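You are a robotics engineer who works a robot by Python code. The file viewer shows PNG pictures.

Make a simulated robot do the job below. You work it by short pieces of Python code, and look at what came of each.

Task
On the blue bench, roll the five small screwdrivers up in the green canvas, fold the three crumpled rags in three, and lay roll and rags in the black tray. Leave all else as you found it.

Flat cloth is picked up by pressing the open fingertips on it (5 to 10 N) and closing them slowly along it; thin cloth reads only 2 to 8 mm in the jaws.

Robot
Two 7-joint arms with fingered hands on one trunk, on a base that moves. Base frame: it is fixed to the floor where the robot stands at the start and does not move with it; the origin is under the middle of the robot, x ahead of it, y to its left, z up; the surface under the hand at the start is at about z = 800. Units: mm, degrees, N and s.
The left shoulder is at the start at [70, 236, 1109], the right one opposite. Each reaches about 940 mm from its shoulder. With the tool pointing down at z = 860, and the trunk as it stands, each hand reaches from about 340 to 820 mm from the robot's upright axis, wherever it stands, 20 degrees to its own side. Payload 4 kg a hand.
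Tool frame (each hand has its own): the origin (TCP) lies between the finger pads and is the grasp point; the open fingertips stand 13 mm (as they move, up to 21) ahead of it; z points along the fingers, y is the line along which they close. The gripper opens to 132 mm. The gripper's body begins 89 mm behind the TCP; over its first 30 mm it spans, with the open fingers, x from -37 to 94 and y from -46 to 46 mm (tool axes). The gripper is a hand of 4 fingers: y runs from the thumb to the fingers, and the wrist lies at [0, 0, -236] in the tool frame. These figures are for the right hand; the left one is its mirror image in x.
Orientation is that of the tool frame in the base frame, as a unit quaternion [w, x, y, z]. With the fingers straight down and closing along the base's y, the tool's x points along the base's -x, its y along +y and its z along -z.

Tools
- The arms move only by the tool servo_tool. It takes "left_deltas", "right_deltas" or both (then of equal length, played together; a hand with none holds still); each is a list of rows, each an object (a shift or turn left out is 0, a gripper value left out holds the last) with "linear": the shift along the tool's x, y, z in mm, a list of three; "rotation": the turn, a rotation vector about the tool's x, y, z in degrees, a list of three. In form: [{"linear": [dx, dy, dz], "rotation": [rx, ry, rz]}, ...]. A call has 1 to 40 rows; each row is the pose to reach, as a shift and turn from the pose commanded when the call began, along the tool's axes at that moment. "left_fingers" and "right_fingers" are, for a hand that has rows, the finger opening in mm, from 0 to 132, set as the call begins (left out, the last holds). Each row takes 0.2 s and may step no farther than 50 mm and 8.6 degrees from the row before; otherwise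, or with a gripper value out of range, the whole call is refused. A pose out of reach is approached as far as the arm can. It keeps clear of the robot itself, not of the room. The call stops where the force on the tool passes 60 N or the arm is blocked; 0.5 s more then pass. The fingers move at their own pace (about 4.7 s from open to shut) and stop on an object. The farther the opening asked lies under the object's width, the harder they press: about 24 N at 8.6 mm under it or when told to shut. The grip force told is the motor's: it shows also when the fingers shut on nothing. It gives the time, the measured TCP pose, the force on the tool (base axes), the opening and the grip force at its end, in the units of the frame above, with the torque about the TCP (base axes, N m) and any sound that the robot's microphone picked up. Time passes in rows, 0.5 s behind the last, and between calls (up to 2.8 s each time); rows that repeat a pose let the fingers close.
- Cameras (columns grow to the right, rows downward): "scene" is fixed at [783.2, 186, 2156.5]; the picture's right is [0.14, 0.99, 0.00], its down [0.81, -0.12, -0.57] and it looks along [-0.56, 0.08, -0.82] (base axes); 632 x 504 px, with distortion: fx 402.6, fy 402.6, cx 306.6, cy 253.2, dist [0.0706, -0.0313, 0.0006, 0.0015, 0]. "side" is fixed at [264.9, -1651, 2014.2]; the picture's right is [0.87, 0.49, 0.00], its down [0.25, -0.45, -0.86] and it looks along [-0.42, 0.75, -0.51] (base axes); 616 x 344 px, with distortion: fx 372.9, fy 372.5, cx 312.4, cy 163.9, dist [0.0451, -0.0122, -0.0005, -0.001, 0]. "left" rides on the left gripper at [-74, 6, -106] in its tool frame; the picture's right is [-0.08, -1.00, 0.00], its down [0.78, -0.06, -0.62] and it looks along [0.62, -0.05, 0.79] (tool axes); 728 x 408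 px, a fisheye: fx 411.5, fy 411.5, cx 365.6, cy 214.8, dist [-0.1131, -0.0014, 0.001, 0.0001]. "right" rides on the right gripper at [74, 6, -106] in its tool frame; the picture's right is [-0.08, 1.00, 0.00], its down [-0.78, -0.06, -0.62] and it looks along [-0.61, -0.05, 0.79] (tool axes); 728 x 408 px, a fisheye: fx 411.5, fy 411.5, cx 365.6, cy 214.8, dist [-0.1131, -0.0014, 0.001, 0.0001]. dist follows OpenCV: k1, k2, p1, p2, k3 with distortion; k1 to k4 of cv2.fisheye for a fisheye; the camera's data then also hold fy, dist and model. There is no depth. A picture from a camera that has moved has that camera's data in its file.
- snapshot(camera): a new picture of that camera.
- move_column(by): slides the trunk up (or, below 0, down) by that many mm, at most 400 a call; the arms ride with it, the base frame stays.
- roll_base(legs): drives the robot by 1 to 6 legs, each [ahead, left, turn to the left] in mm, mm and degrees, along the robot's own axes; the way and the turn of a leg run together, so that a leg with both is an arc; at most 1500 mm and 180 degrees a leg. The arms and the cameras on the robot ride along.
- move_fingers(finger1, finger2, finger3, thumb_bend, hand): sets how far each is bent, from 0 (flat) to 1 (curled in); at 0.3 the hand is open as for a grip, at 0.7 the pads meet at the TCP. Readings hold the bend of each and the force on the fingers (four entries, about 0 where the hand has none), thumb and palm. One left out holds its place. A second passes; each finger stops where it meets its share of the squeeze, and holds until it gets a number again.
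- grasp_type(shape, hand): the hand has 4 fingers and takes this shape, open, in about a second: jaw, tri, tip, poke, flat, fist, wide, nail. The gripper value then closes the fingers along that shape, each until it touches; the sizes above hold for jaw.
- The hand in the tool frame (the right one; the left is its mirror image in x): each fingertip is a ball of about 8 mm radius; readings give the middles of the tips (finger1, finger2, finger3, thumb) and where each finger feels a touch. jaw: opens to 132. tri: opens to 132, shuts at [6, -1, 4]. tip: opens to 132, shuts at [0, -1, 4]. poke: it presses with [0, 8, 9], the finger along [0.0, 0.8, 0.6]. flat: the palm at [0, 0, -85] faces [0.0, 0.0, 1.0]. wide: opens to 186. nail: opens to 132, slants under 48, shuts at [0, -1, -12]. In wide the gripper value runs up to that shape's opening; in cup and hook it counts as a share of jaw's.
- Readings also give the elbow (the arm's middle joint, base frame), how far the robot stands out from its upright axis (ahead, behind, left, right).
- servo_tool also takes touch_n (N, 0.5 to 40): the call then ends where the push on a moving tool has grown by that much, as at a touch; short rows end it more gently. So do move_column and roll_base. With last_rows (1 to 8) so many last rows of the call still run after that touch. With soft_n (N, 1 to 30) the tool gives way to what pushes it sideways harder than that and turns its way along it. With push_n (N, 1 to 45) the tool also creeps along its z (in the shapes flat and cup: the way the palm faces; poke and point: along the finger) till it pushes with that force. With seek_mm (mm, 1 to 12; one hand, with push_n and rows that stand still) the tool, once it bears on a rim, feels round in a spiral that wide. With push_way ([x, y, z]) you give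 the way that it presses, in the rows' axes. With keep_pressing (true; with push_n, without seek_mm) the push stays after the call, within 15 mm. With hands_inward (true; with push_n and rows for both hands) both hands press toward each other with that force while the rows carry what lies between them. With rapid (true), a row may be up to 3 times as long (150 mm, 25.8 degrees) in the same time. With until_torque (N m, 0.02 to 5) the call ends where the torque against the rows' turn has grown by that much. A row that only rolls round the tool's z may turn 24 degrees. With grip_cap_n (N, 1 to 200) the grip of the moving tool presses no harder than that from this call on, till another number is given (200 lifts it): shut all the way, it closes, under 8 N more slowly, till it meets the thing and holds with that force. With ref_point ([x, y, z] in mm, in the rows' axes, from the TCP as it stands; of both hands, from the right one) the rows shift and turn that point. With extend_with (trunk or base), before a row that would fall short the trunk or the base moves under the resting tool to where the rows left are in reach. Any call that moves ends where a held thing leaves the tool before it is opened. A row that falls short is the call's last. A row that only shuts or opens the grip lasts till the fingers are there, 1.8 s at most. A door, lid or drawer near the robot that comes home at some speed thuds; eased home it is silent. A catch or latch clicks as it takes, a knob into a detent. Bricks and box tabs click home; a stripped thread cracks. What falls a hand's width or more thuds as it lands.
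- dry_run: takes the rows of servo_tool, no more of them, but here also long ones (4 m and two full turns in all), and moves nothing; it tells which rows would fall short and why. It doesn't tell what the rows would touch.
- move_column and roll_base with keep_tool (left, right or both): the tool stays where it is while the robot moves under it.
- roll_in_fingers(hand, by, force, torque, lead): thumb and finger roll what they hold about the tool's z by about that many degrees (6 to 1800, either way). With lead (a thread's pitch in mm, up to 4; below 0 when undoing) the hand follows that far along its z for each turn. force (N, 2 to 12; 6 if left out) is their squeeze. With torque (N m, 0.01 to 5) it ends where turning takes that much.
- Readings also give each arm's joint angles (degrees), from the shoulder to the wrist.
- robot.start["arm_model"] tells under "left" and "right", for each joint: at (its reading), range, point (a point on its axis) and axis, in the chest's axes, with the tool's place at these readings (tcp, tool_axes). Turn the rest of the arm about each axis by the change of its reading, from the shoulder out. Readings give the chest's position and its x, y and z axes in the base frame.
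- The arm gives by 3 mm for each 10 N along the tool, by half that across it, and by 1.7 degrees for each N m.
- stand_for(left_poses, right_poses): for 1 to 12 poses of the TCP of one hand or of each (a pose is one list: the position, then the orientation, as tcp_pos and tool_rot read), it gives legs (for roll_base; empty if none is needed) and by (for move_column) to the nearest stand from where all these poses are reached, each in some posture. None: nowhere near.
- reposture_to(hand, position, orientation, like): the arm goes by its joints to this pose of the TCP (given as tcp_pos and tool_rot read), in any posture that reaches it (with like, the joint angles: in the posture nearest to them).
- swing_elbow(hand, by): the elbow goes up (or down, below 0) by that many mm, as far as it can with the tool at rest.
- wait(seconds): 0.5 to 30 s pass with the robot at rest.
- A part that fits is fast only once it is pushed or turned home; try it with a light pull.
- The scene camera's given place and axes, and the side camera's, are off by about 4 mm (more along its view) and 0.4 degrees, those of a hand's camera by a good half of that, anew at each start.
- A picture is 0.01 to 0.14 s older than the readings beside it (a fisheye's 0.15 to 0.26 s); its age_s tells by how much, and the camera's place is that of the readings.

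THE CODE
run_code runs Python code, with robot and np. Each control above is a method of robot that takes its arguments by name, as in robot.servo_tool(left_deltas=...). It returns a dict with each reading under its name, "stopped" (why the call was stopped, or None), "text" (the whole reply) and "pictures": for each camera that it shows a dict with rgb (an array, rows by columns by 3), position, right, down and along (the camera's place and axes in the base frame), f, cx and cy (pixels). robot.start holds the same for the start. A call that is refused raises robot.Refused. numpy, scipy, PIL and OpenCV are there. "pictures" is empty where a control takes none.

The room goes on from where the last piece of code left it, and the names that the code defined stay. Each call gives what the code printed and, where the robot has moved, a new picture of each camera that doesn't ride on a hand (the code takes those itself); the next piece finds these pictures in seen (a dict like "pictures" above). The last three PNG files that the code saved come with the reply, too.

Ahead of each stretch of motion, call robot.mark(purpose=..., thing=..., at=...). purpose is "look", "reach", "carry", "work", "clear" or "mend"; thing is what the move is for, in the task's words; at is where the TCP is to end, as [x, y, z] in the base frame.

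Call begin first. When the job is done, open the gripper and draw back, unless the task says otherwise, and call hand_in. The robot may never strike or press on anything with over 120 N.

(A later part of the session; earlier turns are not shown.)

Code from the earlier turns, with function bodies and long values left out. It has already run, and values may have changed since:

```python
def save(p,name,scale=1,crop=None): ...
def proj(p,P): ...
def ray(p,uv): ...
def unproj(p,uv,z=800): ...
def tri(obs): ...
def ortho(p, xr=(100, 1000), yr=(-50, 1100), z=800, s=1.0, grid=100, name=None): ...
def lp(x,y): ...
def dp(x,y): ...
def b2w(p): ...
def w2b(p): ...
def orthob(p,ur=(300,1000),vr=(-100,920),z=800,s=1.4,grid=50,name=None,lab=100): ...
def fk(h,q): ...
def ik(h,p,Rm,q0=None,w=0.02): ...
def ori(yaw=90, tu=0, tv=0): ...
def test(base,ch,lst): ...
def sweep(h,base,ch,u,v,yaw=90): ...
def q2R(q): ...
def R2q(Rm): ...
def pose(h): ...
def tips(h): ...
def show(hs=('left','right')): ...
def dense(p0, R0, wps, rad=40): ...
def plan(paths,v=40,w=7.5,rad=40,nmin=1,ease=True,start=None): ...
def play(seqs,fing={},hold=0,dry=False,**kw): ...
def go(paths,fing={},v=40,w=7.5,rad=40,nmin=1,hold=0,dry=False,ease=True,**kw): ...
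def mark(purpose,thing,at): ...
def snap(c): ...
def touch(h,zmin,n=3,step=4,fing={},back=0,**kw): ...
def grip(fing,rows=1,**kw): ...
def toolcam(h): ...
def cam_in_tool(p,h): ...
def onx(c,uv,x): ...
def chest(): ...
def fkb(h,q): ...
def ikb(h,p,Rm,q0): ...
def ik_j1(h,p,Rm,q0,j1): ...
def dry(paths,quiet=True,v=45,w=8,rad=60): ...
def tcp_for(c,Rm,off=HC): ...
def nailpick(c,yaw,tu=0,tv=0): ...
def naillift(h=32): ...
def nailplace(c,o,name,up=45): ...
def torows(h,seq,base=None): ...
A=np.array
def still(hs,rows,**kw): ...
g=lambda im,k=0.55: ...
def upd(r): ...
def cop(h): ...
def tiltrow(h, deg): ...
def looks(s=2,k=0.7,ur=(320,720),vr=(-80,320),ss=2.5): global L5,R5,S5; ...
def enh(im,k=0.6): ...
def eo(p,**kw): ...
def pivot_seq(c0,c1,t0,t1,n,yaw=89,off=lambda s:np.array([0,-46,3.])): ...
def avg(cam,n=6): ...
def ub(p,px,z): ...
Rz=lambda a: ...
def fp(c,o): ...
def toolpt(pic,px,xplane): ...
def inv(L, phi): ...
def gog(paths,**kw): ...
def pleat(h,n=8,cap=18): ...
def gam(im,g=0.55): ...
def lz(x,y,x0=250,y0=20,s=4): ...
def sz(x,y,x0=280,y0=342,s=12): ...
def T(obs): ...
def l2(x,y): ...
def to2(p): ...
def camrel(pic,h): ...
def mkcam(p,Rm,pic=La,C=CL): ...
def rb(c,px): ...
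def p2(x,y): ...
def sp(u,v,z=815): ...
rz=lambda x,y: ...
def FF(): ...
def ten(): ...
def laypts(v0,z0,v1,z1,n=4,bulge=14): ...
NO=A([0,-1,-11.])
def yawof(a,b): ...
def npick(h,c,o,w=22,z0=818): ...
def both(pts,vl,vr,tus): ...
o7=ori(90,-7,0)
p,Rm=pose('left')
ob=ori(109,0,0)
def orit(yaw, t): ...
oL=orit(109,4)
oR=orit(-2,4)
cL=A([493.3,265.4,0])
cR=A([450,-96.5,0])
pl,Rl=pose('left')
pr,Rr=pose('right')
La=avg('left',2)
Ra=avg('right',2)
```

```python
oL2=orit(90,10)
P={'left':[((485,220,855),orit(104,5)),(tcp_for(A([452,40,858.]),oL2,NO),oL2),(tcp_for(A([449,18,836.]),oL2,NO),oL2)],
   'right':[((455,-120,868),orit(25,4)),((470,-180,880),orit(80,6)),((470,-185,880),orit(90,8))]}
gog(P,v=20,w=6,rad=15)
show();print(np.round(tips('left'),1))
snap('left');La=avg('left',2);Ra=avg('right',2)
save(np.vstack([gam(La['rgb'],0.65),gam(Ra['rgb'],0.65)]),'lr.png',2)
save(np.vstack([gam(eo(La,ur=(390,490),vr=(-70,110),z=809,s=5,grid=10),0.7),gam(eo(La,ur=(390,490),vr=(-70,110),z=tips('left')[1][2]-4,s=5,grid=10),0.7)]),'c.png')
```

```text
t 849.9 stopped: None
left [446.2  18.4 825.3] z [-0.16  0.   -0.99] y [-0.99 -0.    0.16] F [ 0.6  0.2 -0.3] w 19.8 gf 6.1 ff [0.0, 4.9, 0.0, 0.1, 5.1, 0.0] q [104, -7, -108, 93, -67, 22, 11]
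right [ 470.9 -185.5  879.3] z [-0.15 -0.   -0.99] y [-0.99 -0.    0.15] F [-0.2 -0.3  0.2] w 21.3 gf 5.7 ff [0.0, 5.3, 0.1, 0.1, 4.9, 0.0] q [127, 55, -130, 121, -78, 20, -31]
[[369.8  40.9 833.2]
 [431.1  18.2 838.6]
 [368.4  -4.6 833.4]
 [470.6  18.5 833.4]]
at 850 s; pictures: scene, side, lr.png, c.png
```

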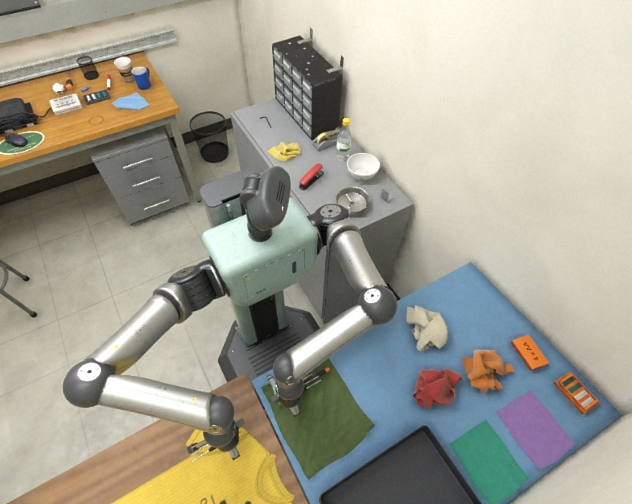

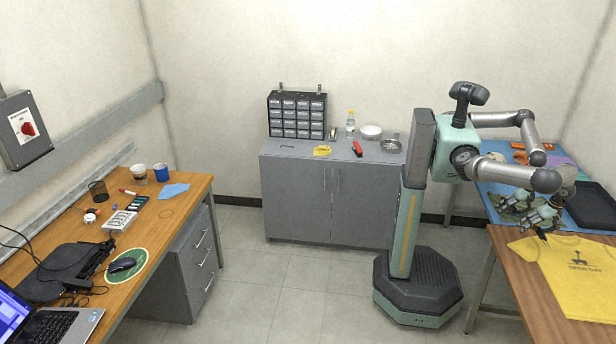

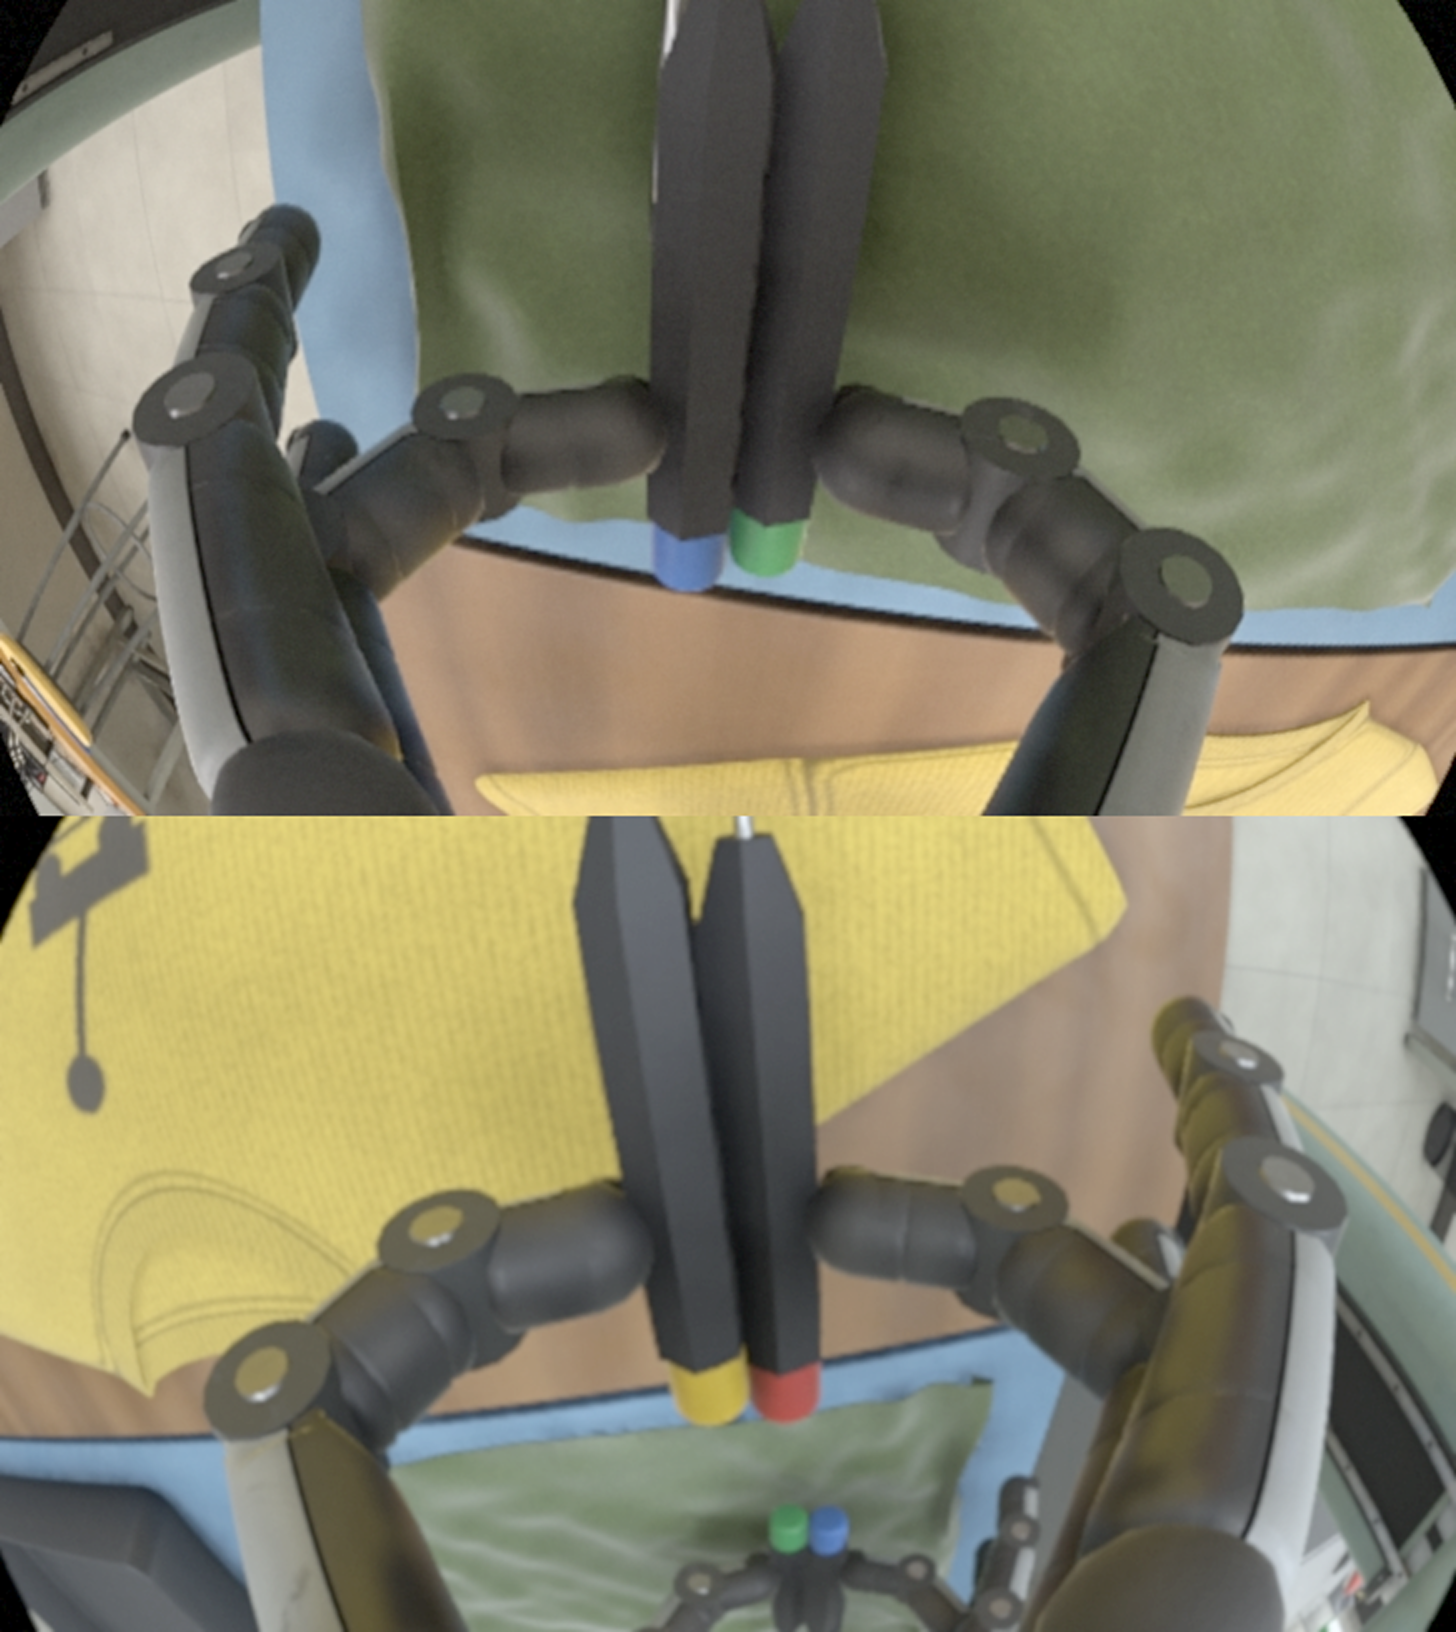

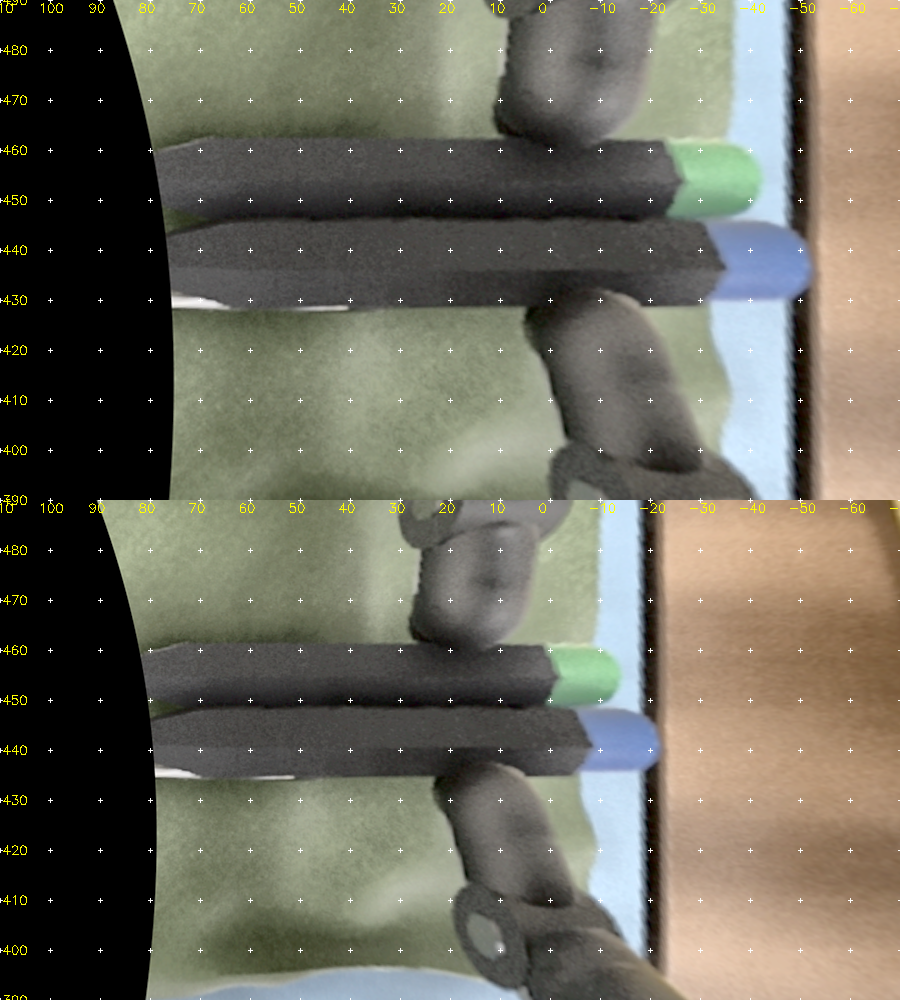

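```python
gog({'left':[(tcp_for(A([448.7,19,819.]),oL2,NO),oL2)]},v=8,w=6,rad=15)
touch('left',792,n=2,step=2.5)
show(['left']);print(np.round(tips('left'),1))
mark('clear','blue and green screwdrivers',(440,340,880))
grip({'left':36},rows=2)
p,Rm=pose('left')
gog({'left':[(p+[0,0,35],Rm),((445,200,880),orit(90,4)),((445,350,885),ori(90,0,0))]},v=26,w=6,rad=25)
show()
snap('left');La=avg('left',2);Ra=avg('right',2);Sa=avg('scene',4)
save(np.vstack([gam(La['rgb'],0.65),gam(Ra['rgb'],0.65)]),'lr.png',2)
save(gam(eo(Sa,ur=(340,540),vr=(-80,240),z=809,s=4,grid=10),0.7),'a.png')
```

```text
STOP: stopped in row 4 (left hand): the force on the tool changed by as much as was asked; the commanded pose now lies on the row's line, as far along as the tool got
t 854.9 stopped: stopped in row 4 (left hand): the force on the tool changed by as much as was asked; the commanded pose now lies on the row's line, as far along as the tool got
left [445.6  18.3 805. ] z [-0.18 -0.   -0.98] y [-0.98  0.    0.18] F [ 0.2 -0.8  0.2] w 20.5 gf 6.3 ff [0.0, 5.8, 0.0, 0.1, 6.1, 0.0] q [102, -8, -110, 92, -66, 21, 10]
[[369.3  41.  813.9]
 [431.8  18.2 818.9]
 [367.8  -4.5 814.2]
 [470.   18.4 812.8]]
t 861.1 stopped: None
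left [444.6 349.9 884.7] z [-0.01  0.   -1.  ] y [-1.    0.    0.01] F [ 0.1 -0.7 -0.3] w 36.1 gf 0.0 ff [0.0, 0.0, 0.0, 0.1, 0.1, 0.1] q [122, 48, -118, 135, -73, 13, -7]
right [ 470.7 -184.7  879.7] z [-0.15 -0.   -0.99] y [-0.99 -0.    0.15] F [-0.1 -0.2  0.2] w 21.3 gf 6.4 ff [0.0, 5.3, 0.1, 0.0, 4.9, 0.1] q [127, 55, -130, 120, -78, 20, -31]
at 862 s; pictures: scene, side, lr.png, a.png
```

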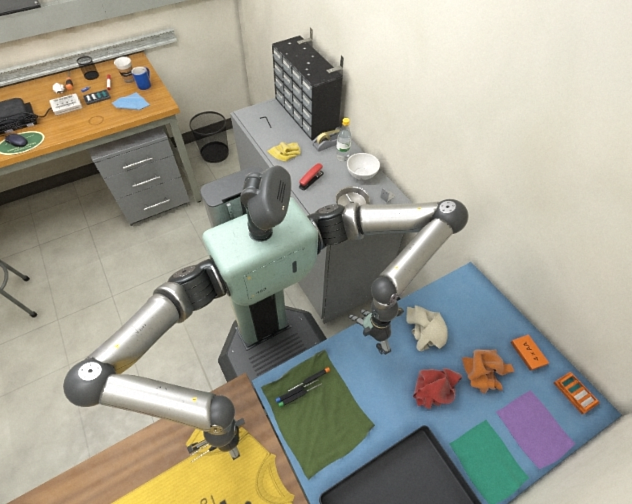

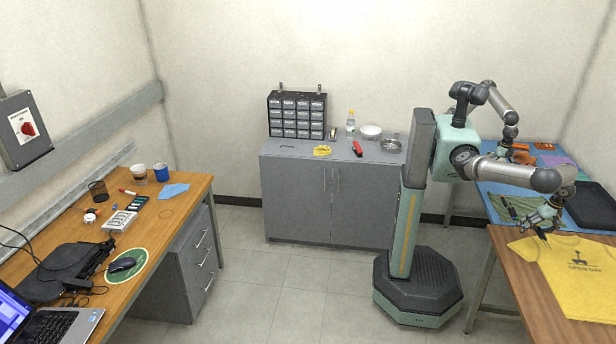

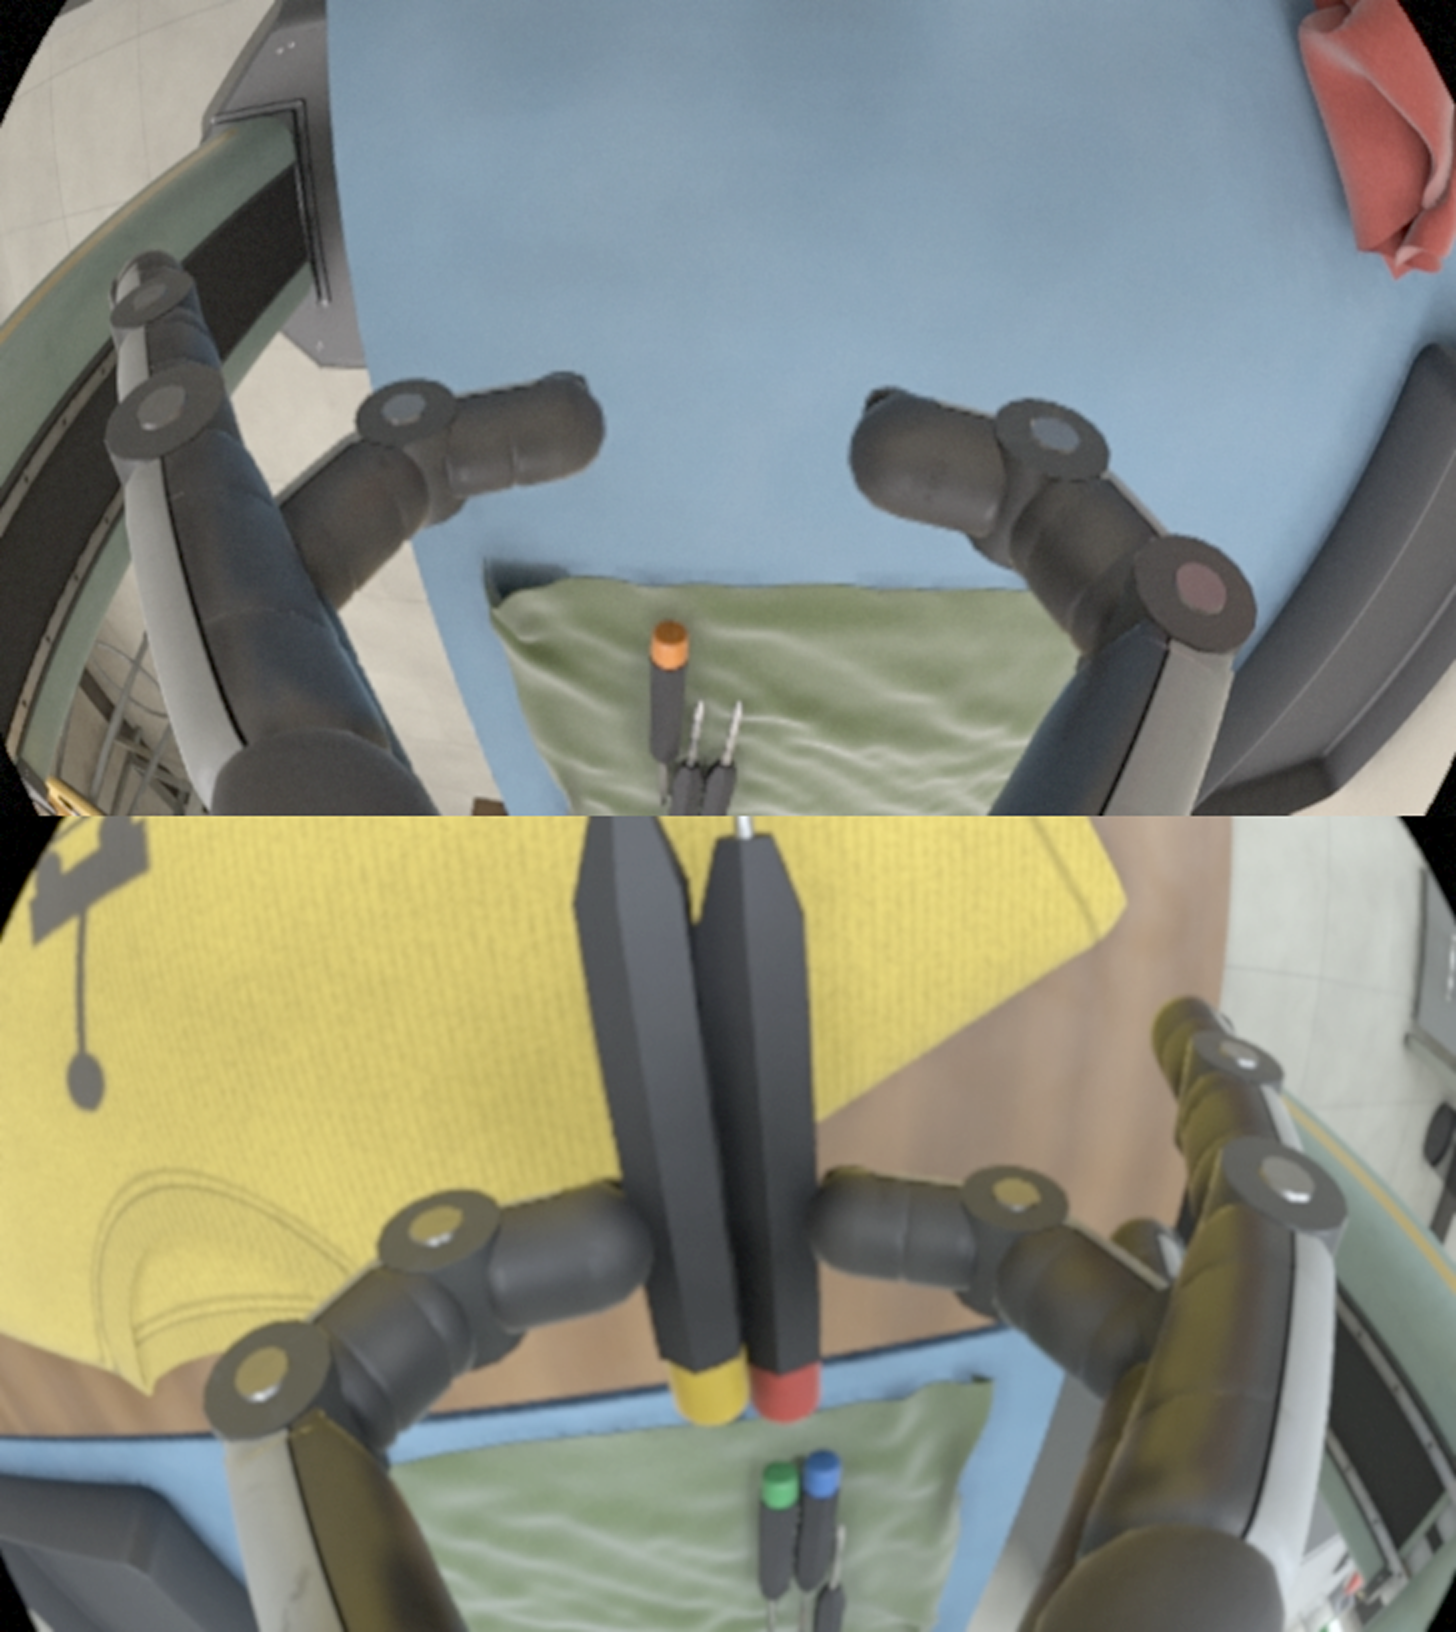

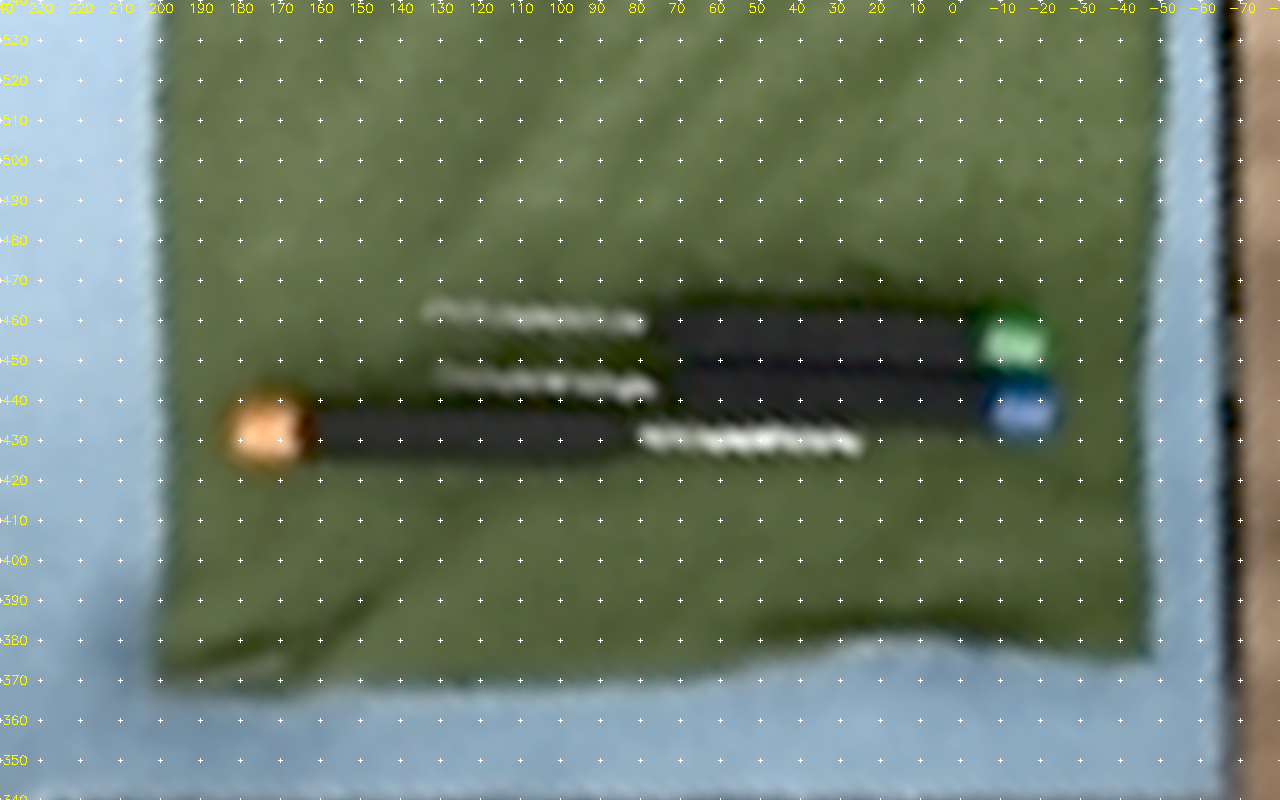

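```python
mark('carry','yellow and red screwdrivers onto the canvas',(461,145,808))
oR2=orit(88.5,12)
gog({'right':[(tcp_for(A([463,110,875.]),oR2,NO),oR2),(tcp_for(A([462,144,842.]),oR2,NO),oR2)]},v=24,w=6,rad=25,hold=2)
show(['right']);print(np.round(tips('right'),1))
snap('left');La=avg('left',2);Ra=avg('right',2)
save(np.vstack([gam(La['rgb'],0.65),gam(Ra['rgb'],0.65)]),'lr.png',2)
save(np.vstack([gam(eo(Ra,ur=(400,500),vr=(50,230),z=811,s=5,grid=10),0.7),gam(eo(Ra,ur=(400,500),vr=(50,230),z=tips('right')[1][2]-5,s=5,grid=10),0.7)]),'c.png')
```

```text
t 866.6 stopped: None
right [458.7 144.1 831.7] z [-0.21  0.01 -0.98] y [-0.98  0.03  0.21] F [ 0.  -0.2  0.1] w 21.3 gf 6.1 ff [0.0, 5.4, 0.1, 0.0, 4.8, 0.0] q [108, 8, -112, 105, -65, 24, 8]
[[381.4 123.5 843.8]
 [443.4 145.  845.4]
 [382.7 169.4 844. ]
 [482.  143.  839.8]]
at 867 s; pictures: scene, side, lr.png, c.png
```

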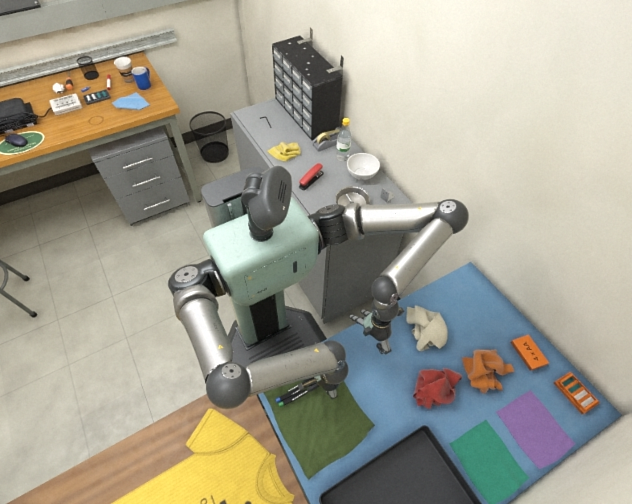

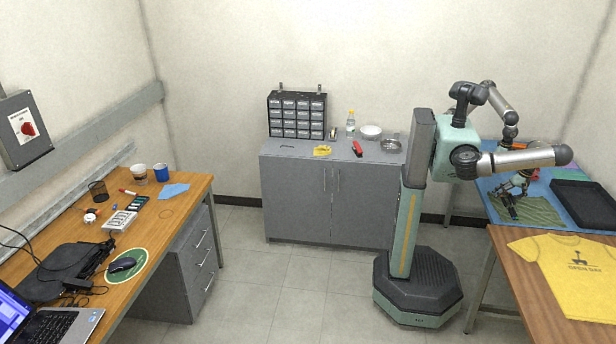

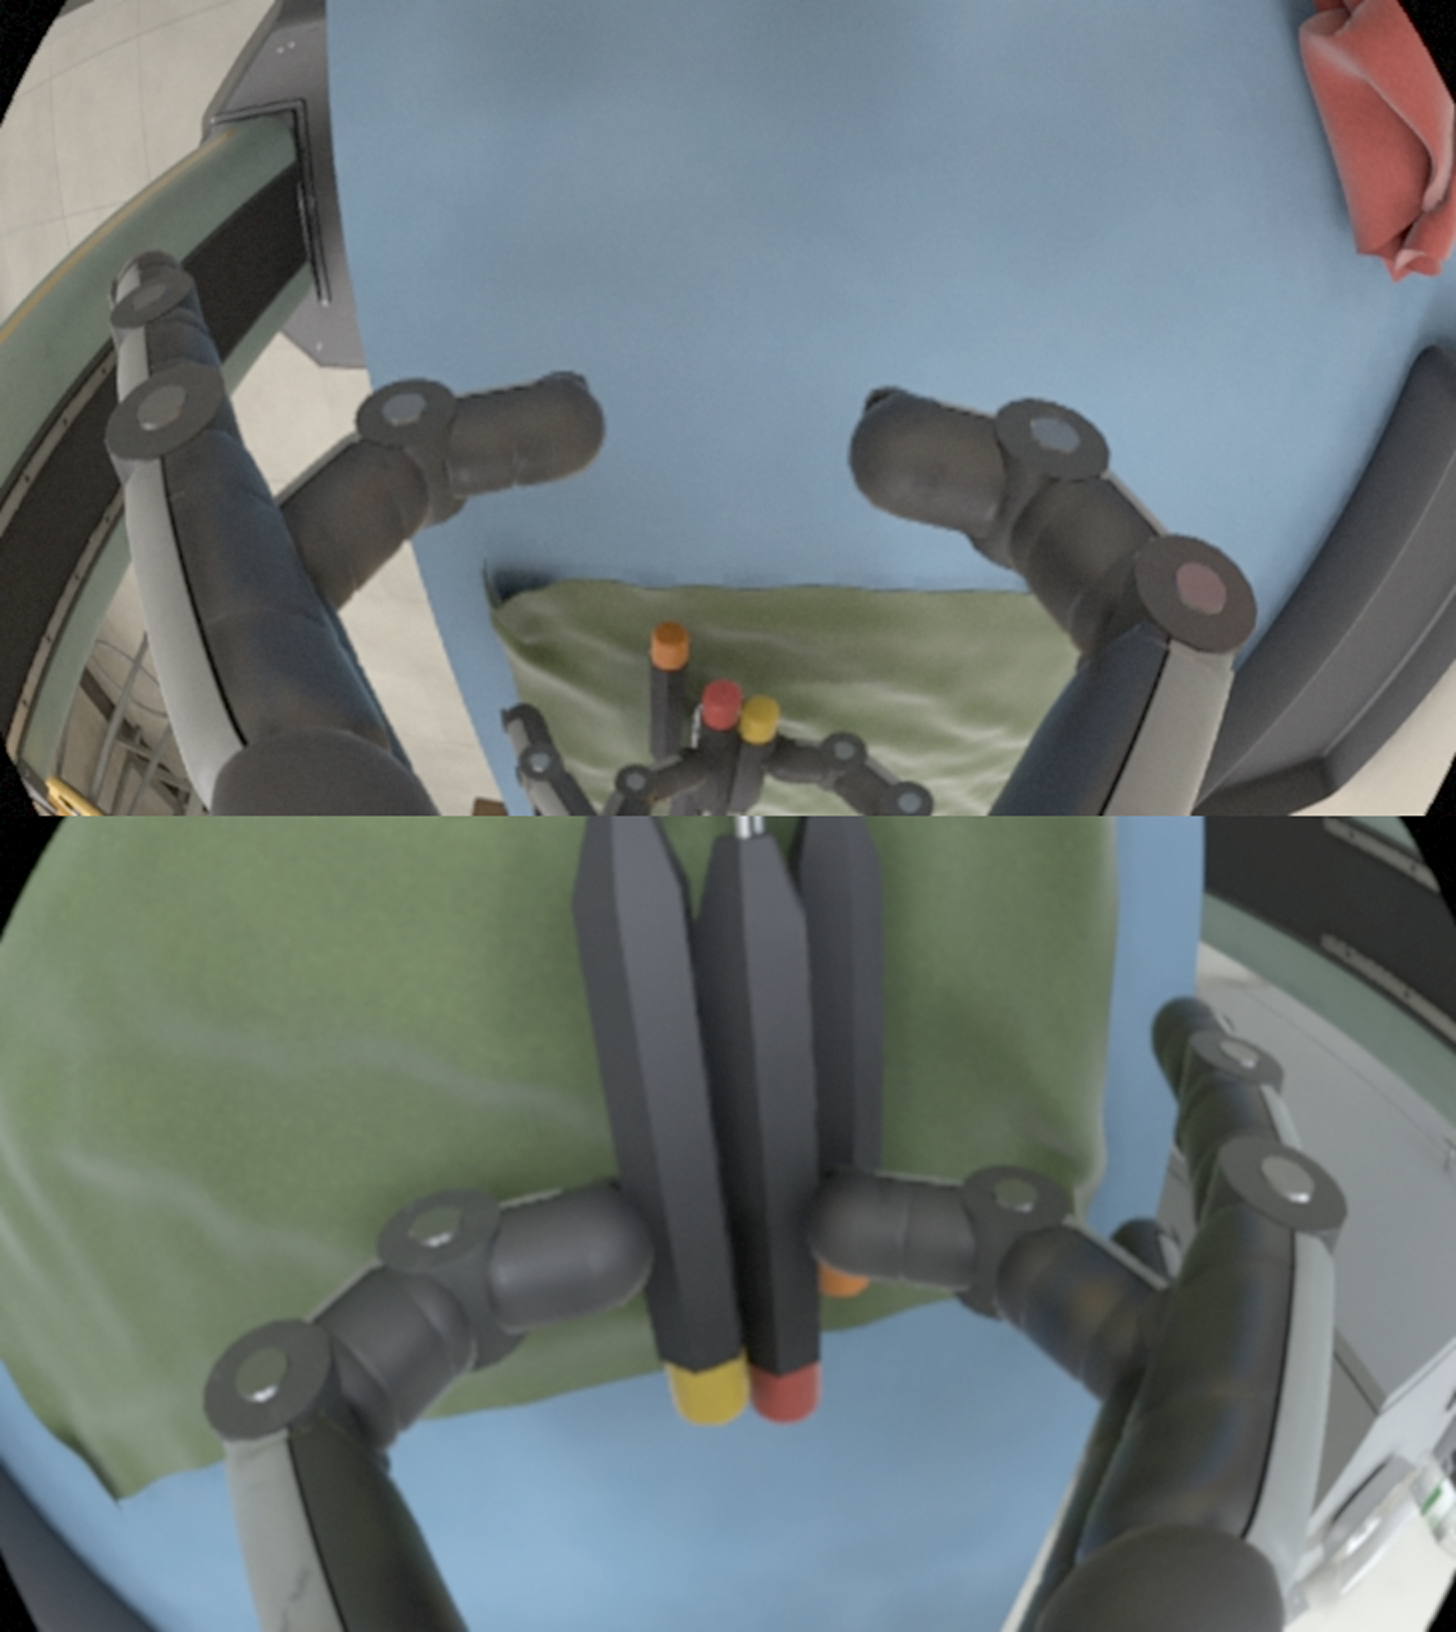

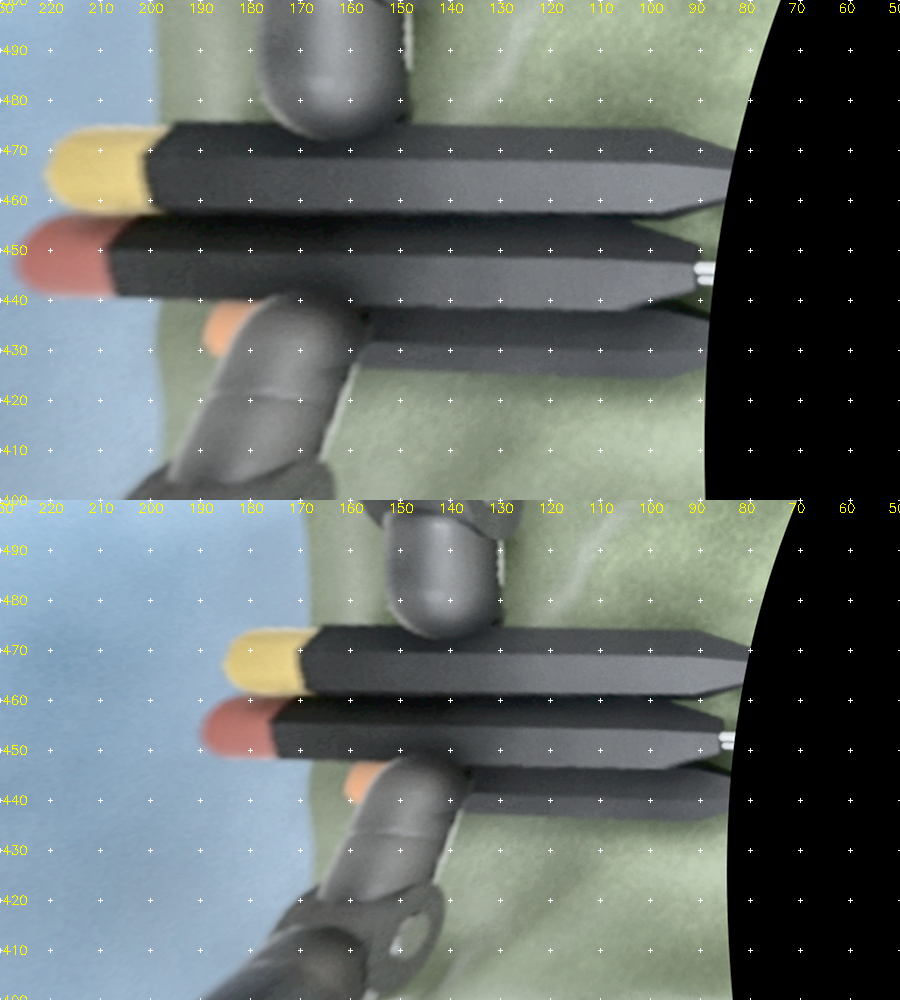

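```python
gog({'right':[(tcp_for(A([462,144,828.]),oR2,NO),oR2)]},v=8,w=6,rad=15)
touch('right',798,n=1.5,step=2)
show(['right']);print(np.round(tips('right'),1))
mark('clear','yellow and red screwdrivers',(425,-30,890))
grip({'right':34},rows=2)
p,Rm=pose('right')
gog({'right':[(p+[0,0,35],Rm),((440,60,885),ori(90,-6,0)),((425,-30,885),ori(90,-4,0))],'left':[((440,320,885),ori(90,0,0)),((420,250,885),ori(90,0,0)),((405,205,885),ori(90,0,0))]},v=22,w=6,rad=25)
mark('reach','green canvas: its near corners',(385,198,816))
upd(robot.grasp_type(shape='tip',hand='right'));upd(robot.grasp_type(shape='tip',hand='left'))
show()
snap('left');La=avg('left',2);Ra=avg('right',2);Sa=avg('scene',4)
save(np.vstack([gam(La['rgb'],0.65),gam(Ra['rgb'],0.65)]),'lr.png',2)
save(np.hstack([gam(eo(La,ur=(340,500),vr=(70,240),z=806,s=4,grid=10),0.7),gam(eo(Ra,ur=(340,500),vr=(-70,100),z=807,s=4,grid=10),0.7)]),'c.png')
```

```text
STOP: stopped in row 6 (right hand): the force on the tool changed by as much as was asked; the commanded pose now lies on the row's line, as far along as the tool got
t 872.0 stopped: stopped in row 6 (right hand): the force on the tool changed by as much as was asked; the commanded pose now lies on the row's line, as far along as the tool got
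right [458.8 144.2 808.5] z [-0.21 -0.   -0.98] y [-0.98  0.02  0.21] F [0.1 0.1 0. ] w 21.3 gf 6.3 ff [0.0, 5.5, 0.1, 0.0, 5.1, 0.0] q [105, 7, -114, 104, -64, 21, 8]
[[381.6 122.9 820.3]
 [443.4 145.  822.2]
 [382.5 168.9 820.2]
 [481.1 144.  817.6]]
t 879.3 stopped: None
left [405.5 203.7 884.6] z [-0.  0. -1.] y [-1.  0.  0.] F [-0.2 -0.3  0.3] w 131.1 gf 0.2 ff [0.0, 0.0, 0.0, 0.1, 0.0, 0.1] q [117, 23, -107, 135, -68, 14, 21]
right [425.8 -30.1 885.3] z [-0.08  0.   -1.  ] y [-1.    0.    0.08] F [ 0.1 -0.1  0. ] w 131.9 gf 0.0 ff [0.0, 0.0, 0.1, 0.1, 0.0, 0.1] q [119, 39, -114, 134, -71, 17, 3]
at 879 s; pictures: scene, side, lr.png, c.png
```

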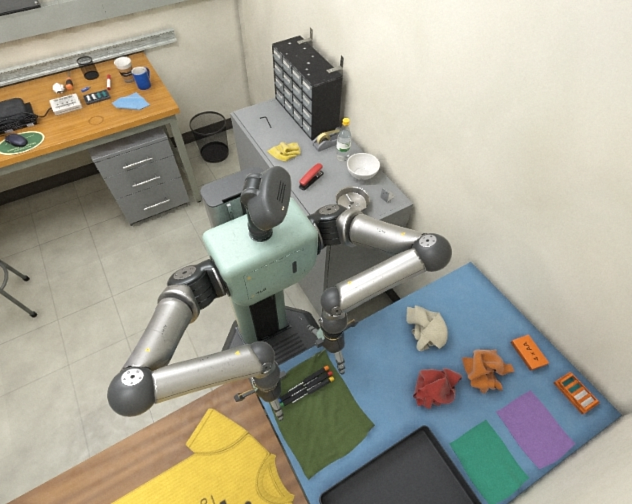

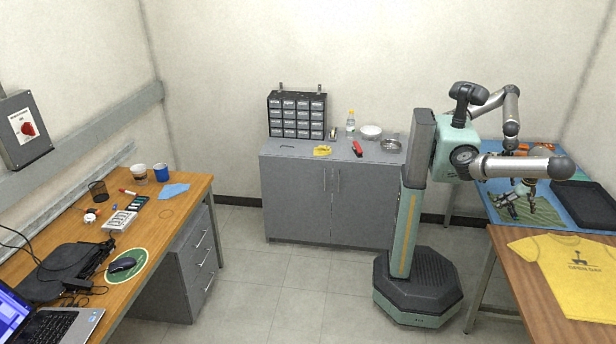

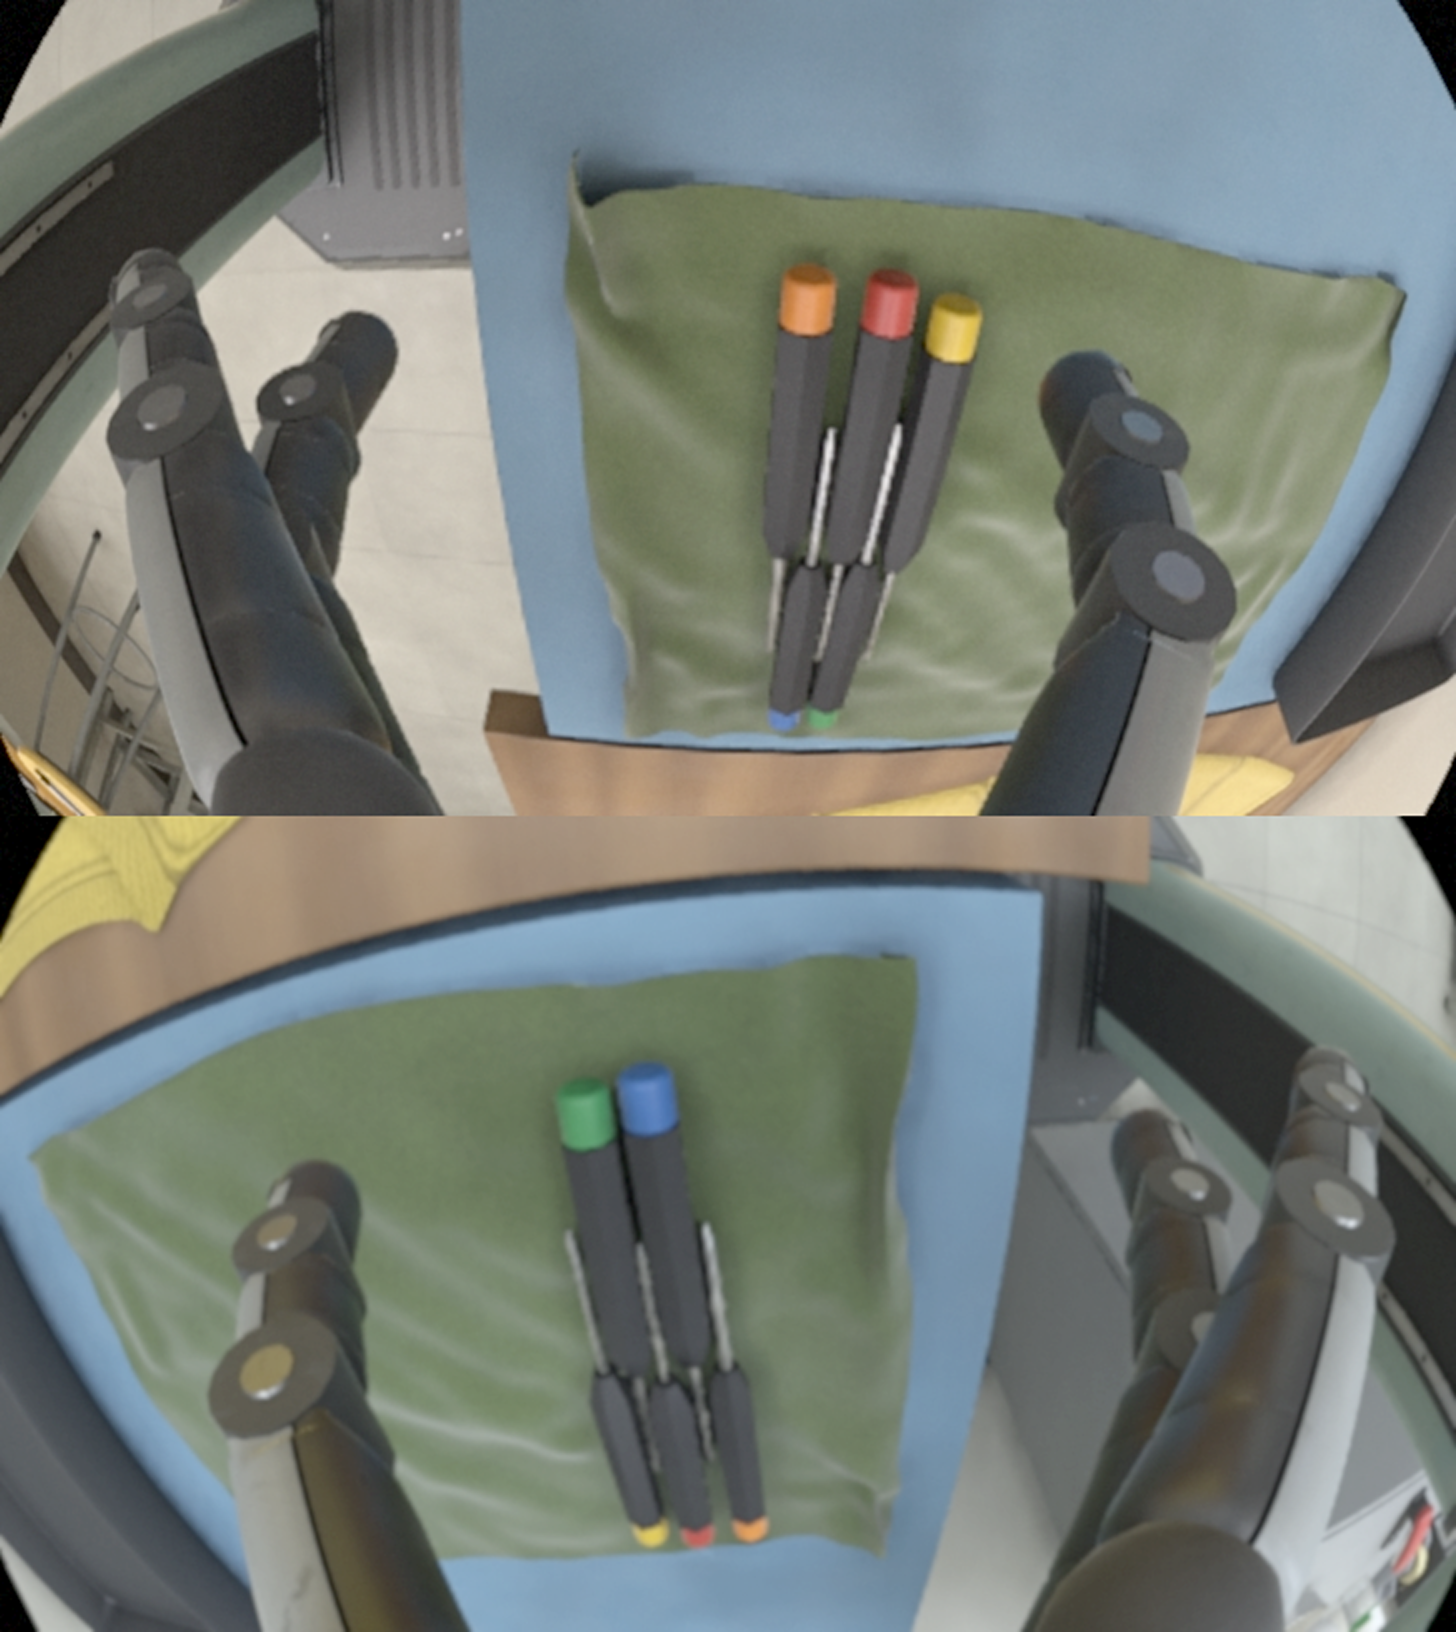

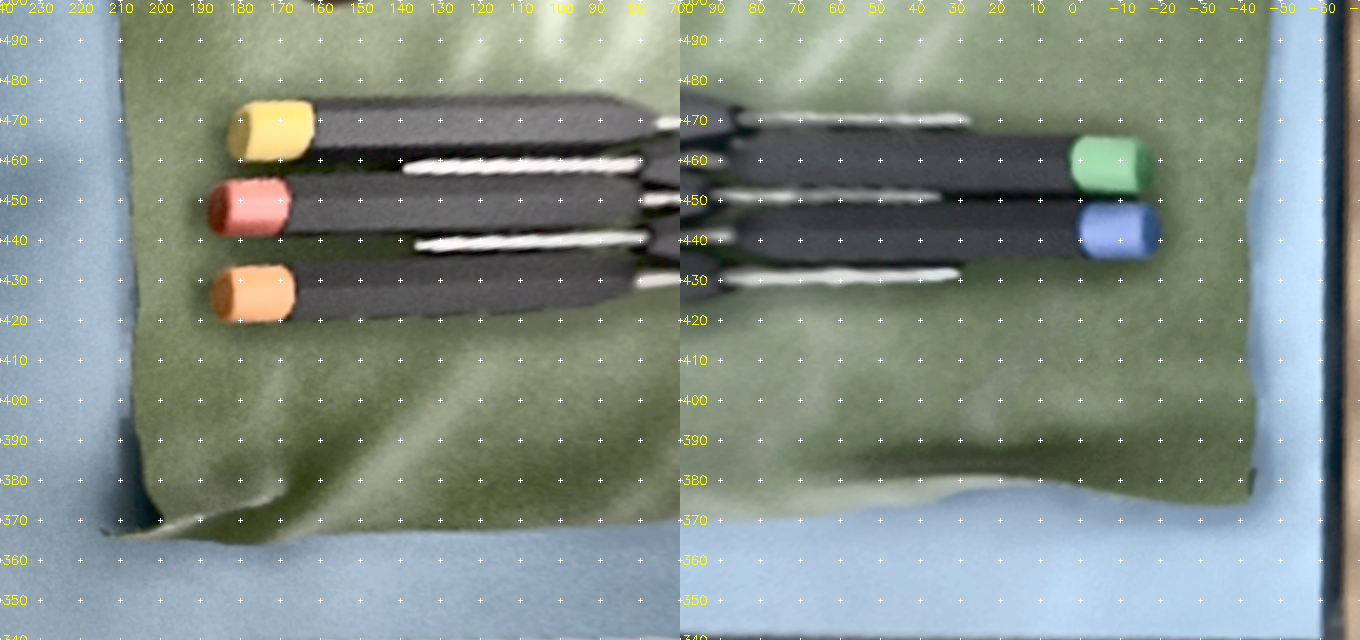

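```python
o=ori(90,0,0); o5=ori(90,-5,0)
gog({'left':[((380,198,858),o),((372,197,838),o)],'right':[((398,-32,860),o5),((387,-32,838),o5)]},fing={'left':30,'right':30},v=5,w=5,rad=10)
grip({'left':30,'right':30},rows=1)
gog({'left':[((372,197,818),o)],'right':[((386,-32,820),ori(90,-2,0))]},v=10,w=5,rad=5)
still(['left','right'],4,push_n=4)
show()
grip({'left':0,'right':0},rows=3,push_n=3.5,grip_cap_n=24)
show()
snap('left');La=avg('left',2);Ra=avg('right',2)
save(np.vstack([gam(La['rgb'],0.65),gam(Ra['rgb'],0.65)]),'lr.png',2)
```

```text
t 885.4 stopped: None
left [372.7 197.2 814.6] z [-0.  0. -1.] y [-1.  0.  0.] F [ 0.5 -0.6  3.1] w 31.2 gf 0.1 ff [0.1, 0.1, 0.1, 0.1, 0.0, 0.1] q [108, 17, -113, 137, -66, 0, 26]
right [386.4 -31.8 817.8] z [-0.04  0.   -1.  ] y [-1.   -0.    0.04] F [ 0.4 -1.   5.1] w 29.6 gf 0.3 ff [0.0, 0.0, 0.0, 0.0, 0.1, 0.0] q [111, 37, -118, 141, -67, 1, 9]
t 888.9 stopped: None
left [372.9 197.4 813.2] z [-0.  0. -1.] y [-1.  0.  0.] F [ 0.6 -0.6  3.5] w 8.0 gf 23.5 ff [0.1, 0.0, 0.0, 0.0, 0.1, 0.0] q [108, 17, -113, 137, -66, 0, 26]
right [386.1 -31.9 817.3] z [-0.04 -0.   -1.  ] y [-1.   -0.    0.04] F [ 0.1 -0.6  2. ] w 3.0 gf 24.0 ff [0.0, 0.1, 0.0, 0.0, 0.1, 0.0] q [111, 37, -118, 141, -67, 1, 9]
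at 889 s; pictures: scene, side, lr.png
```

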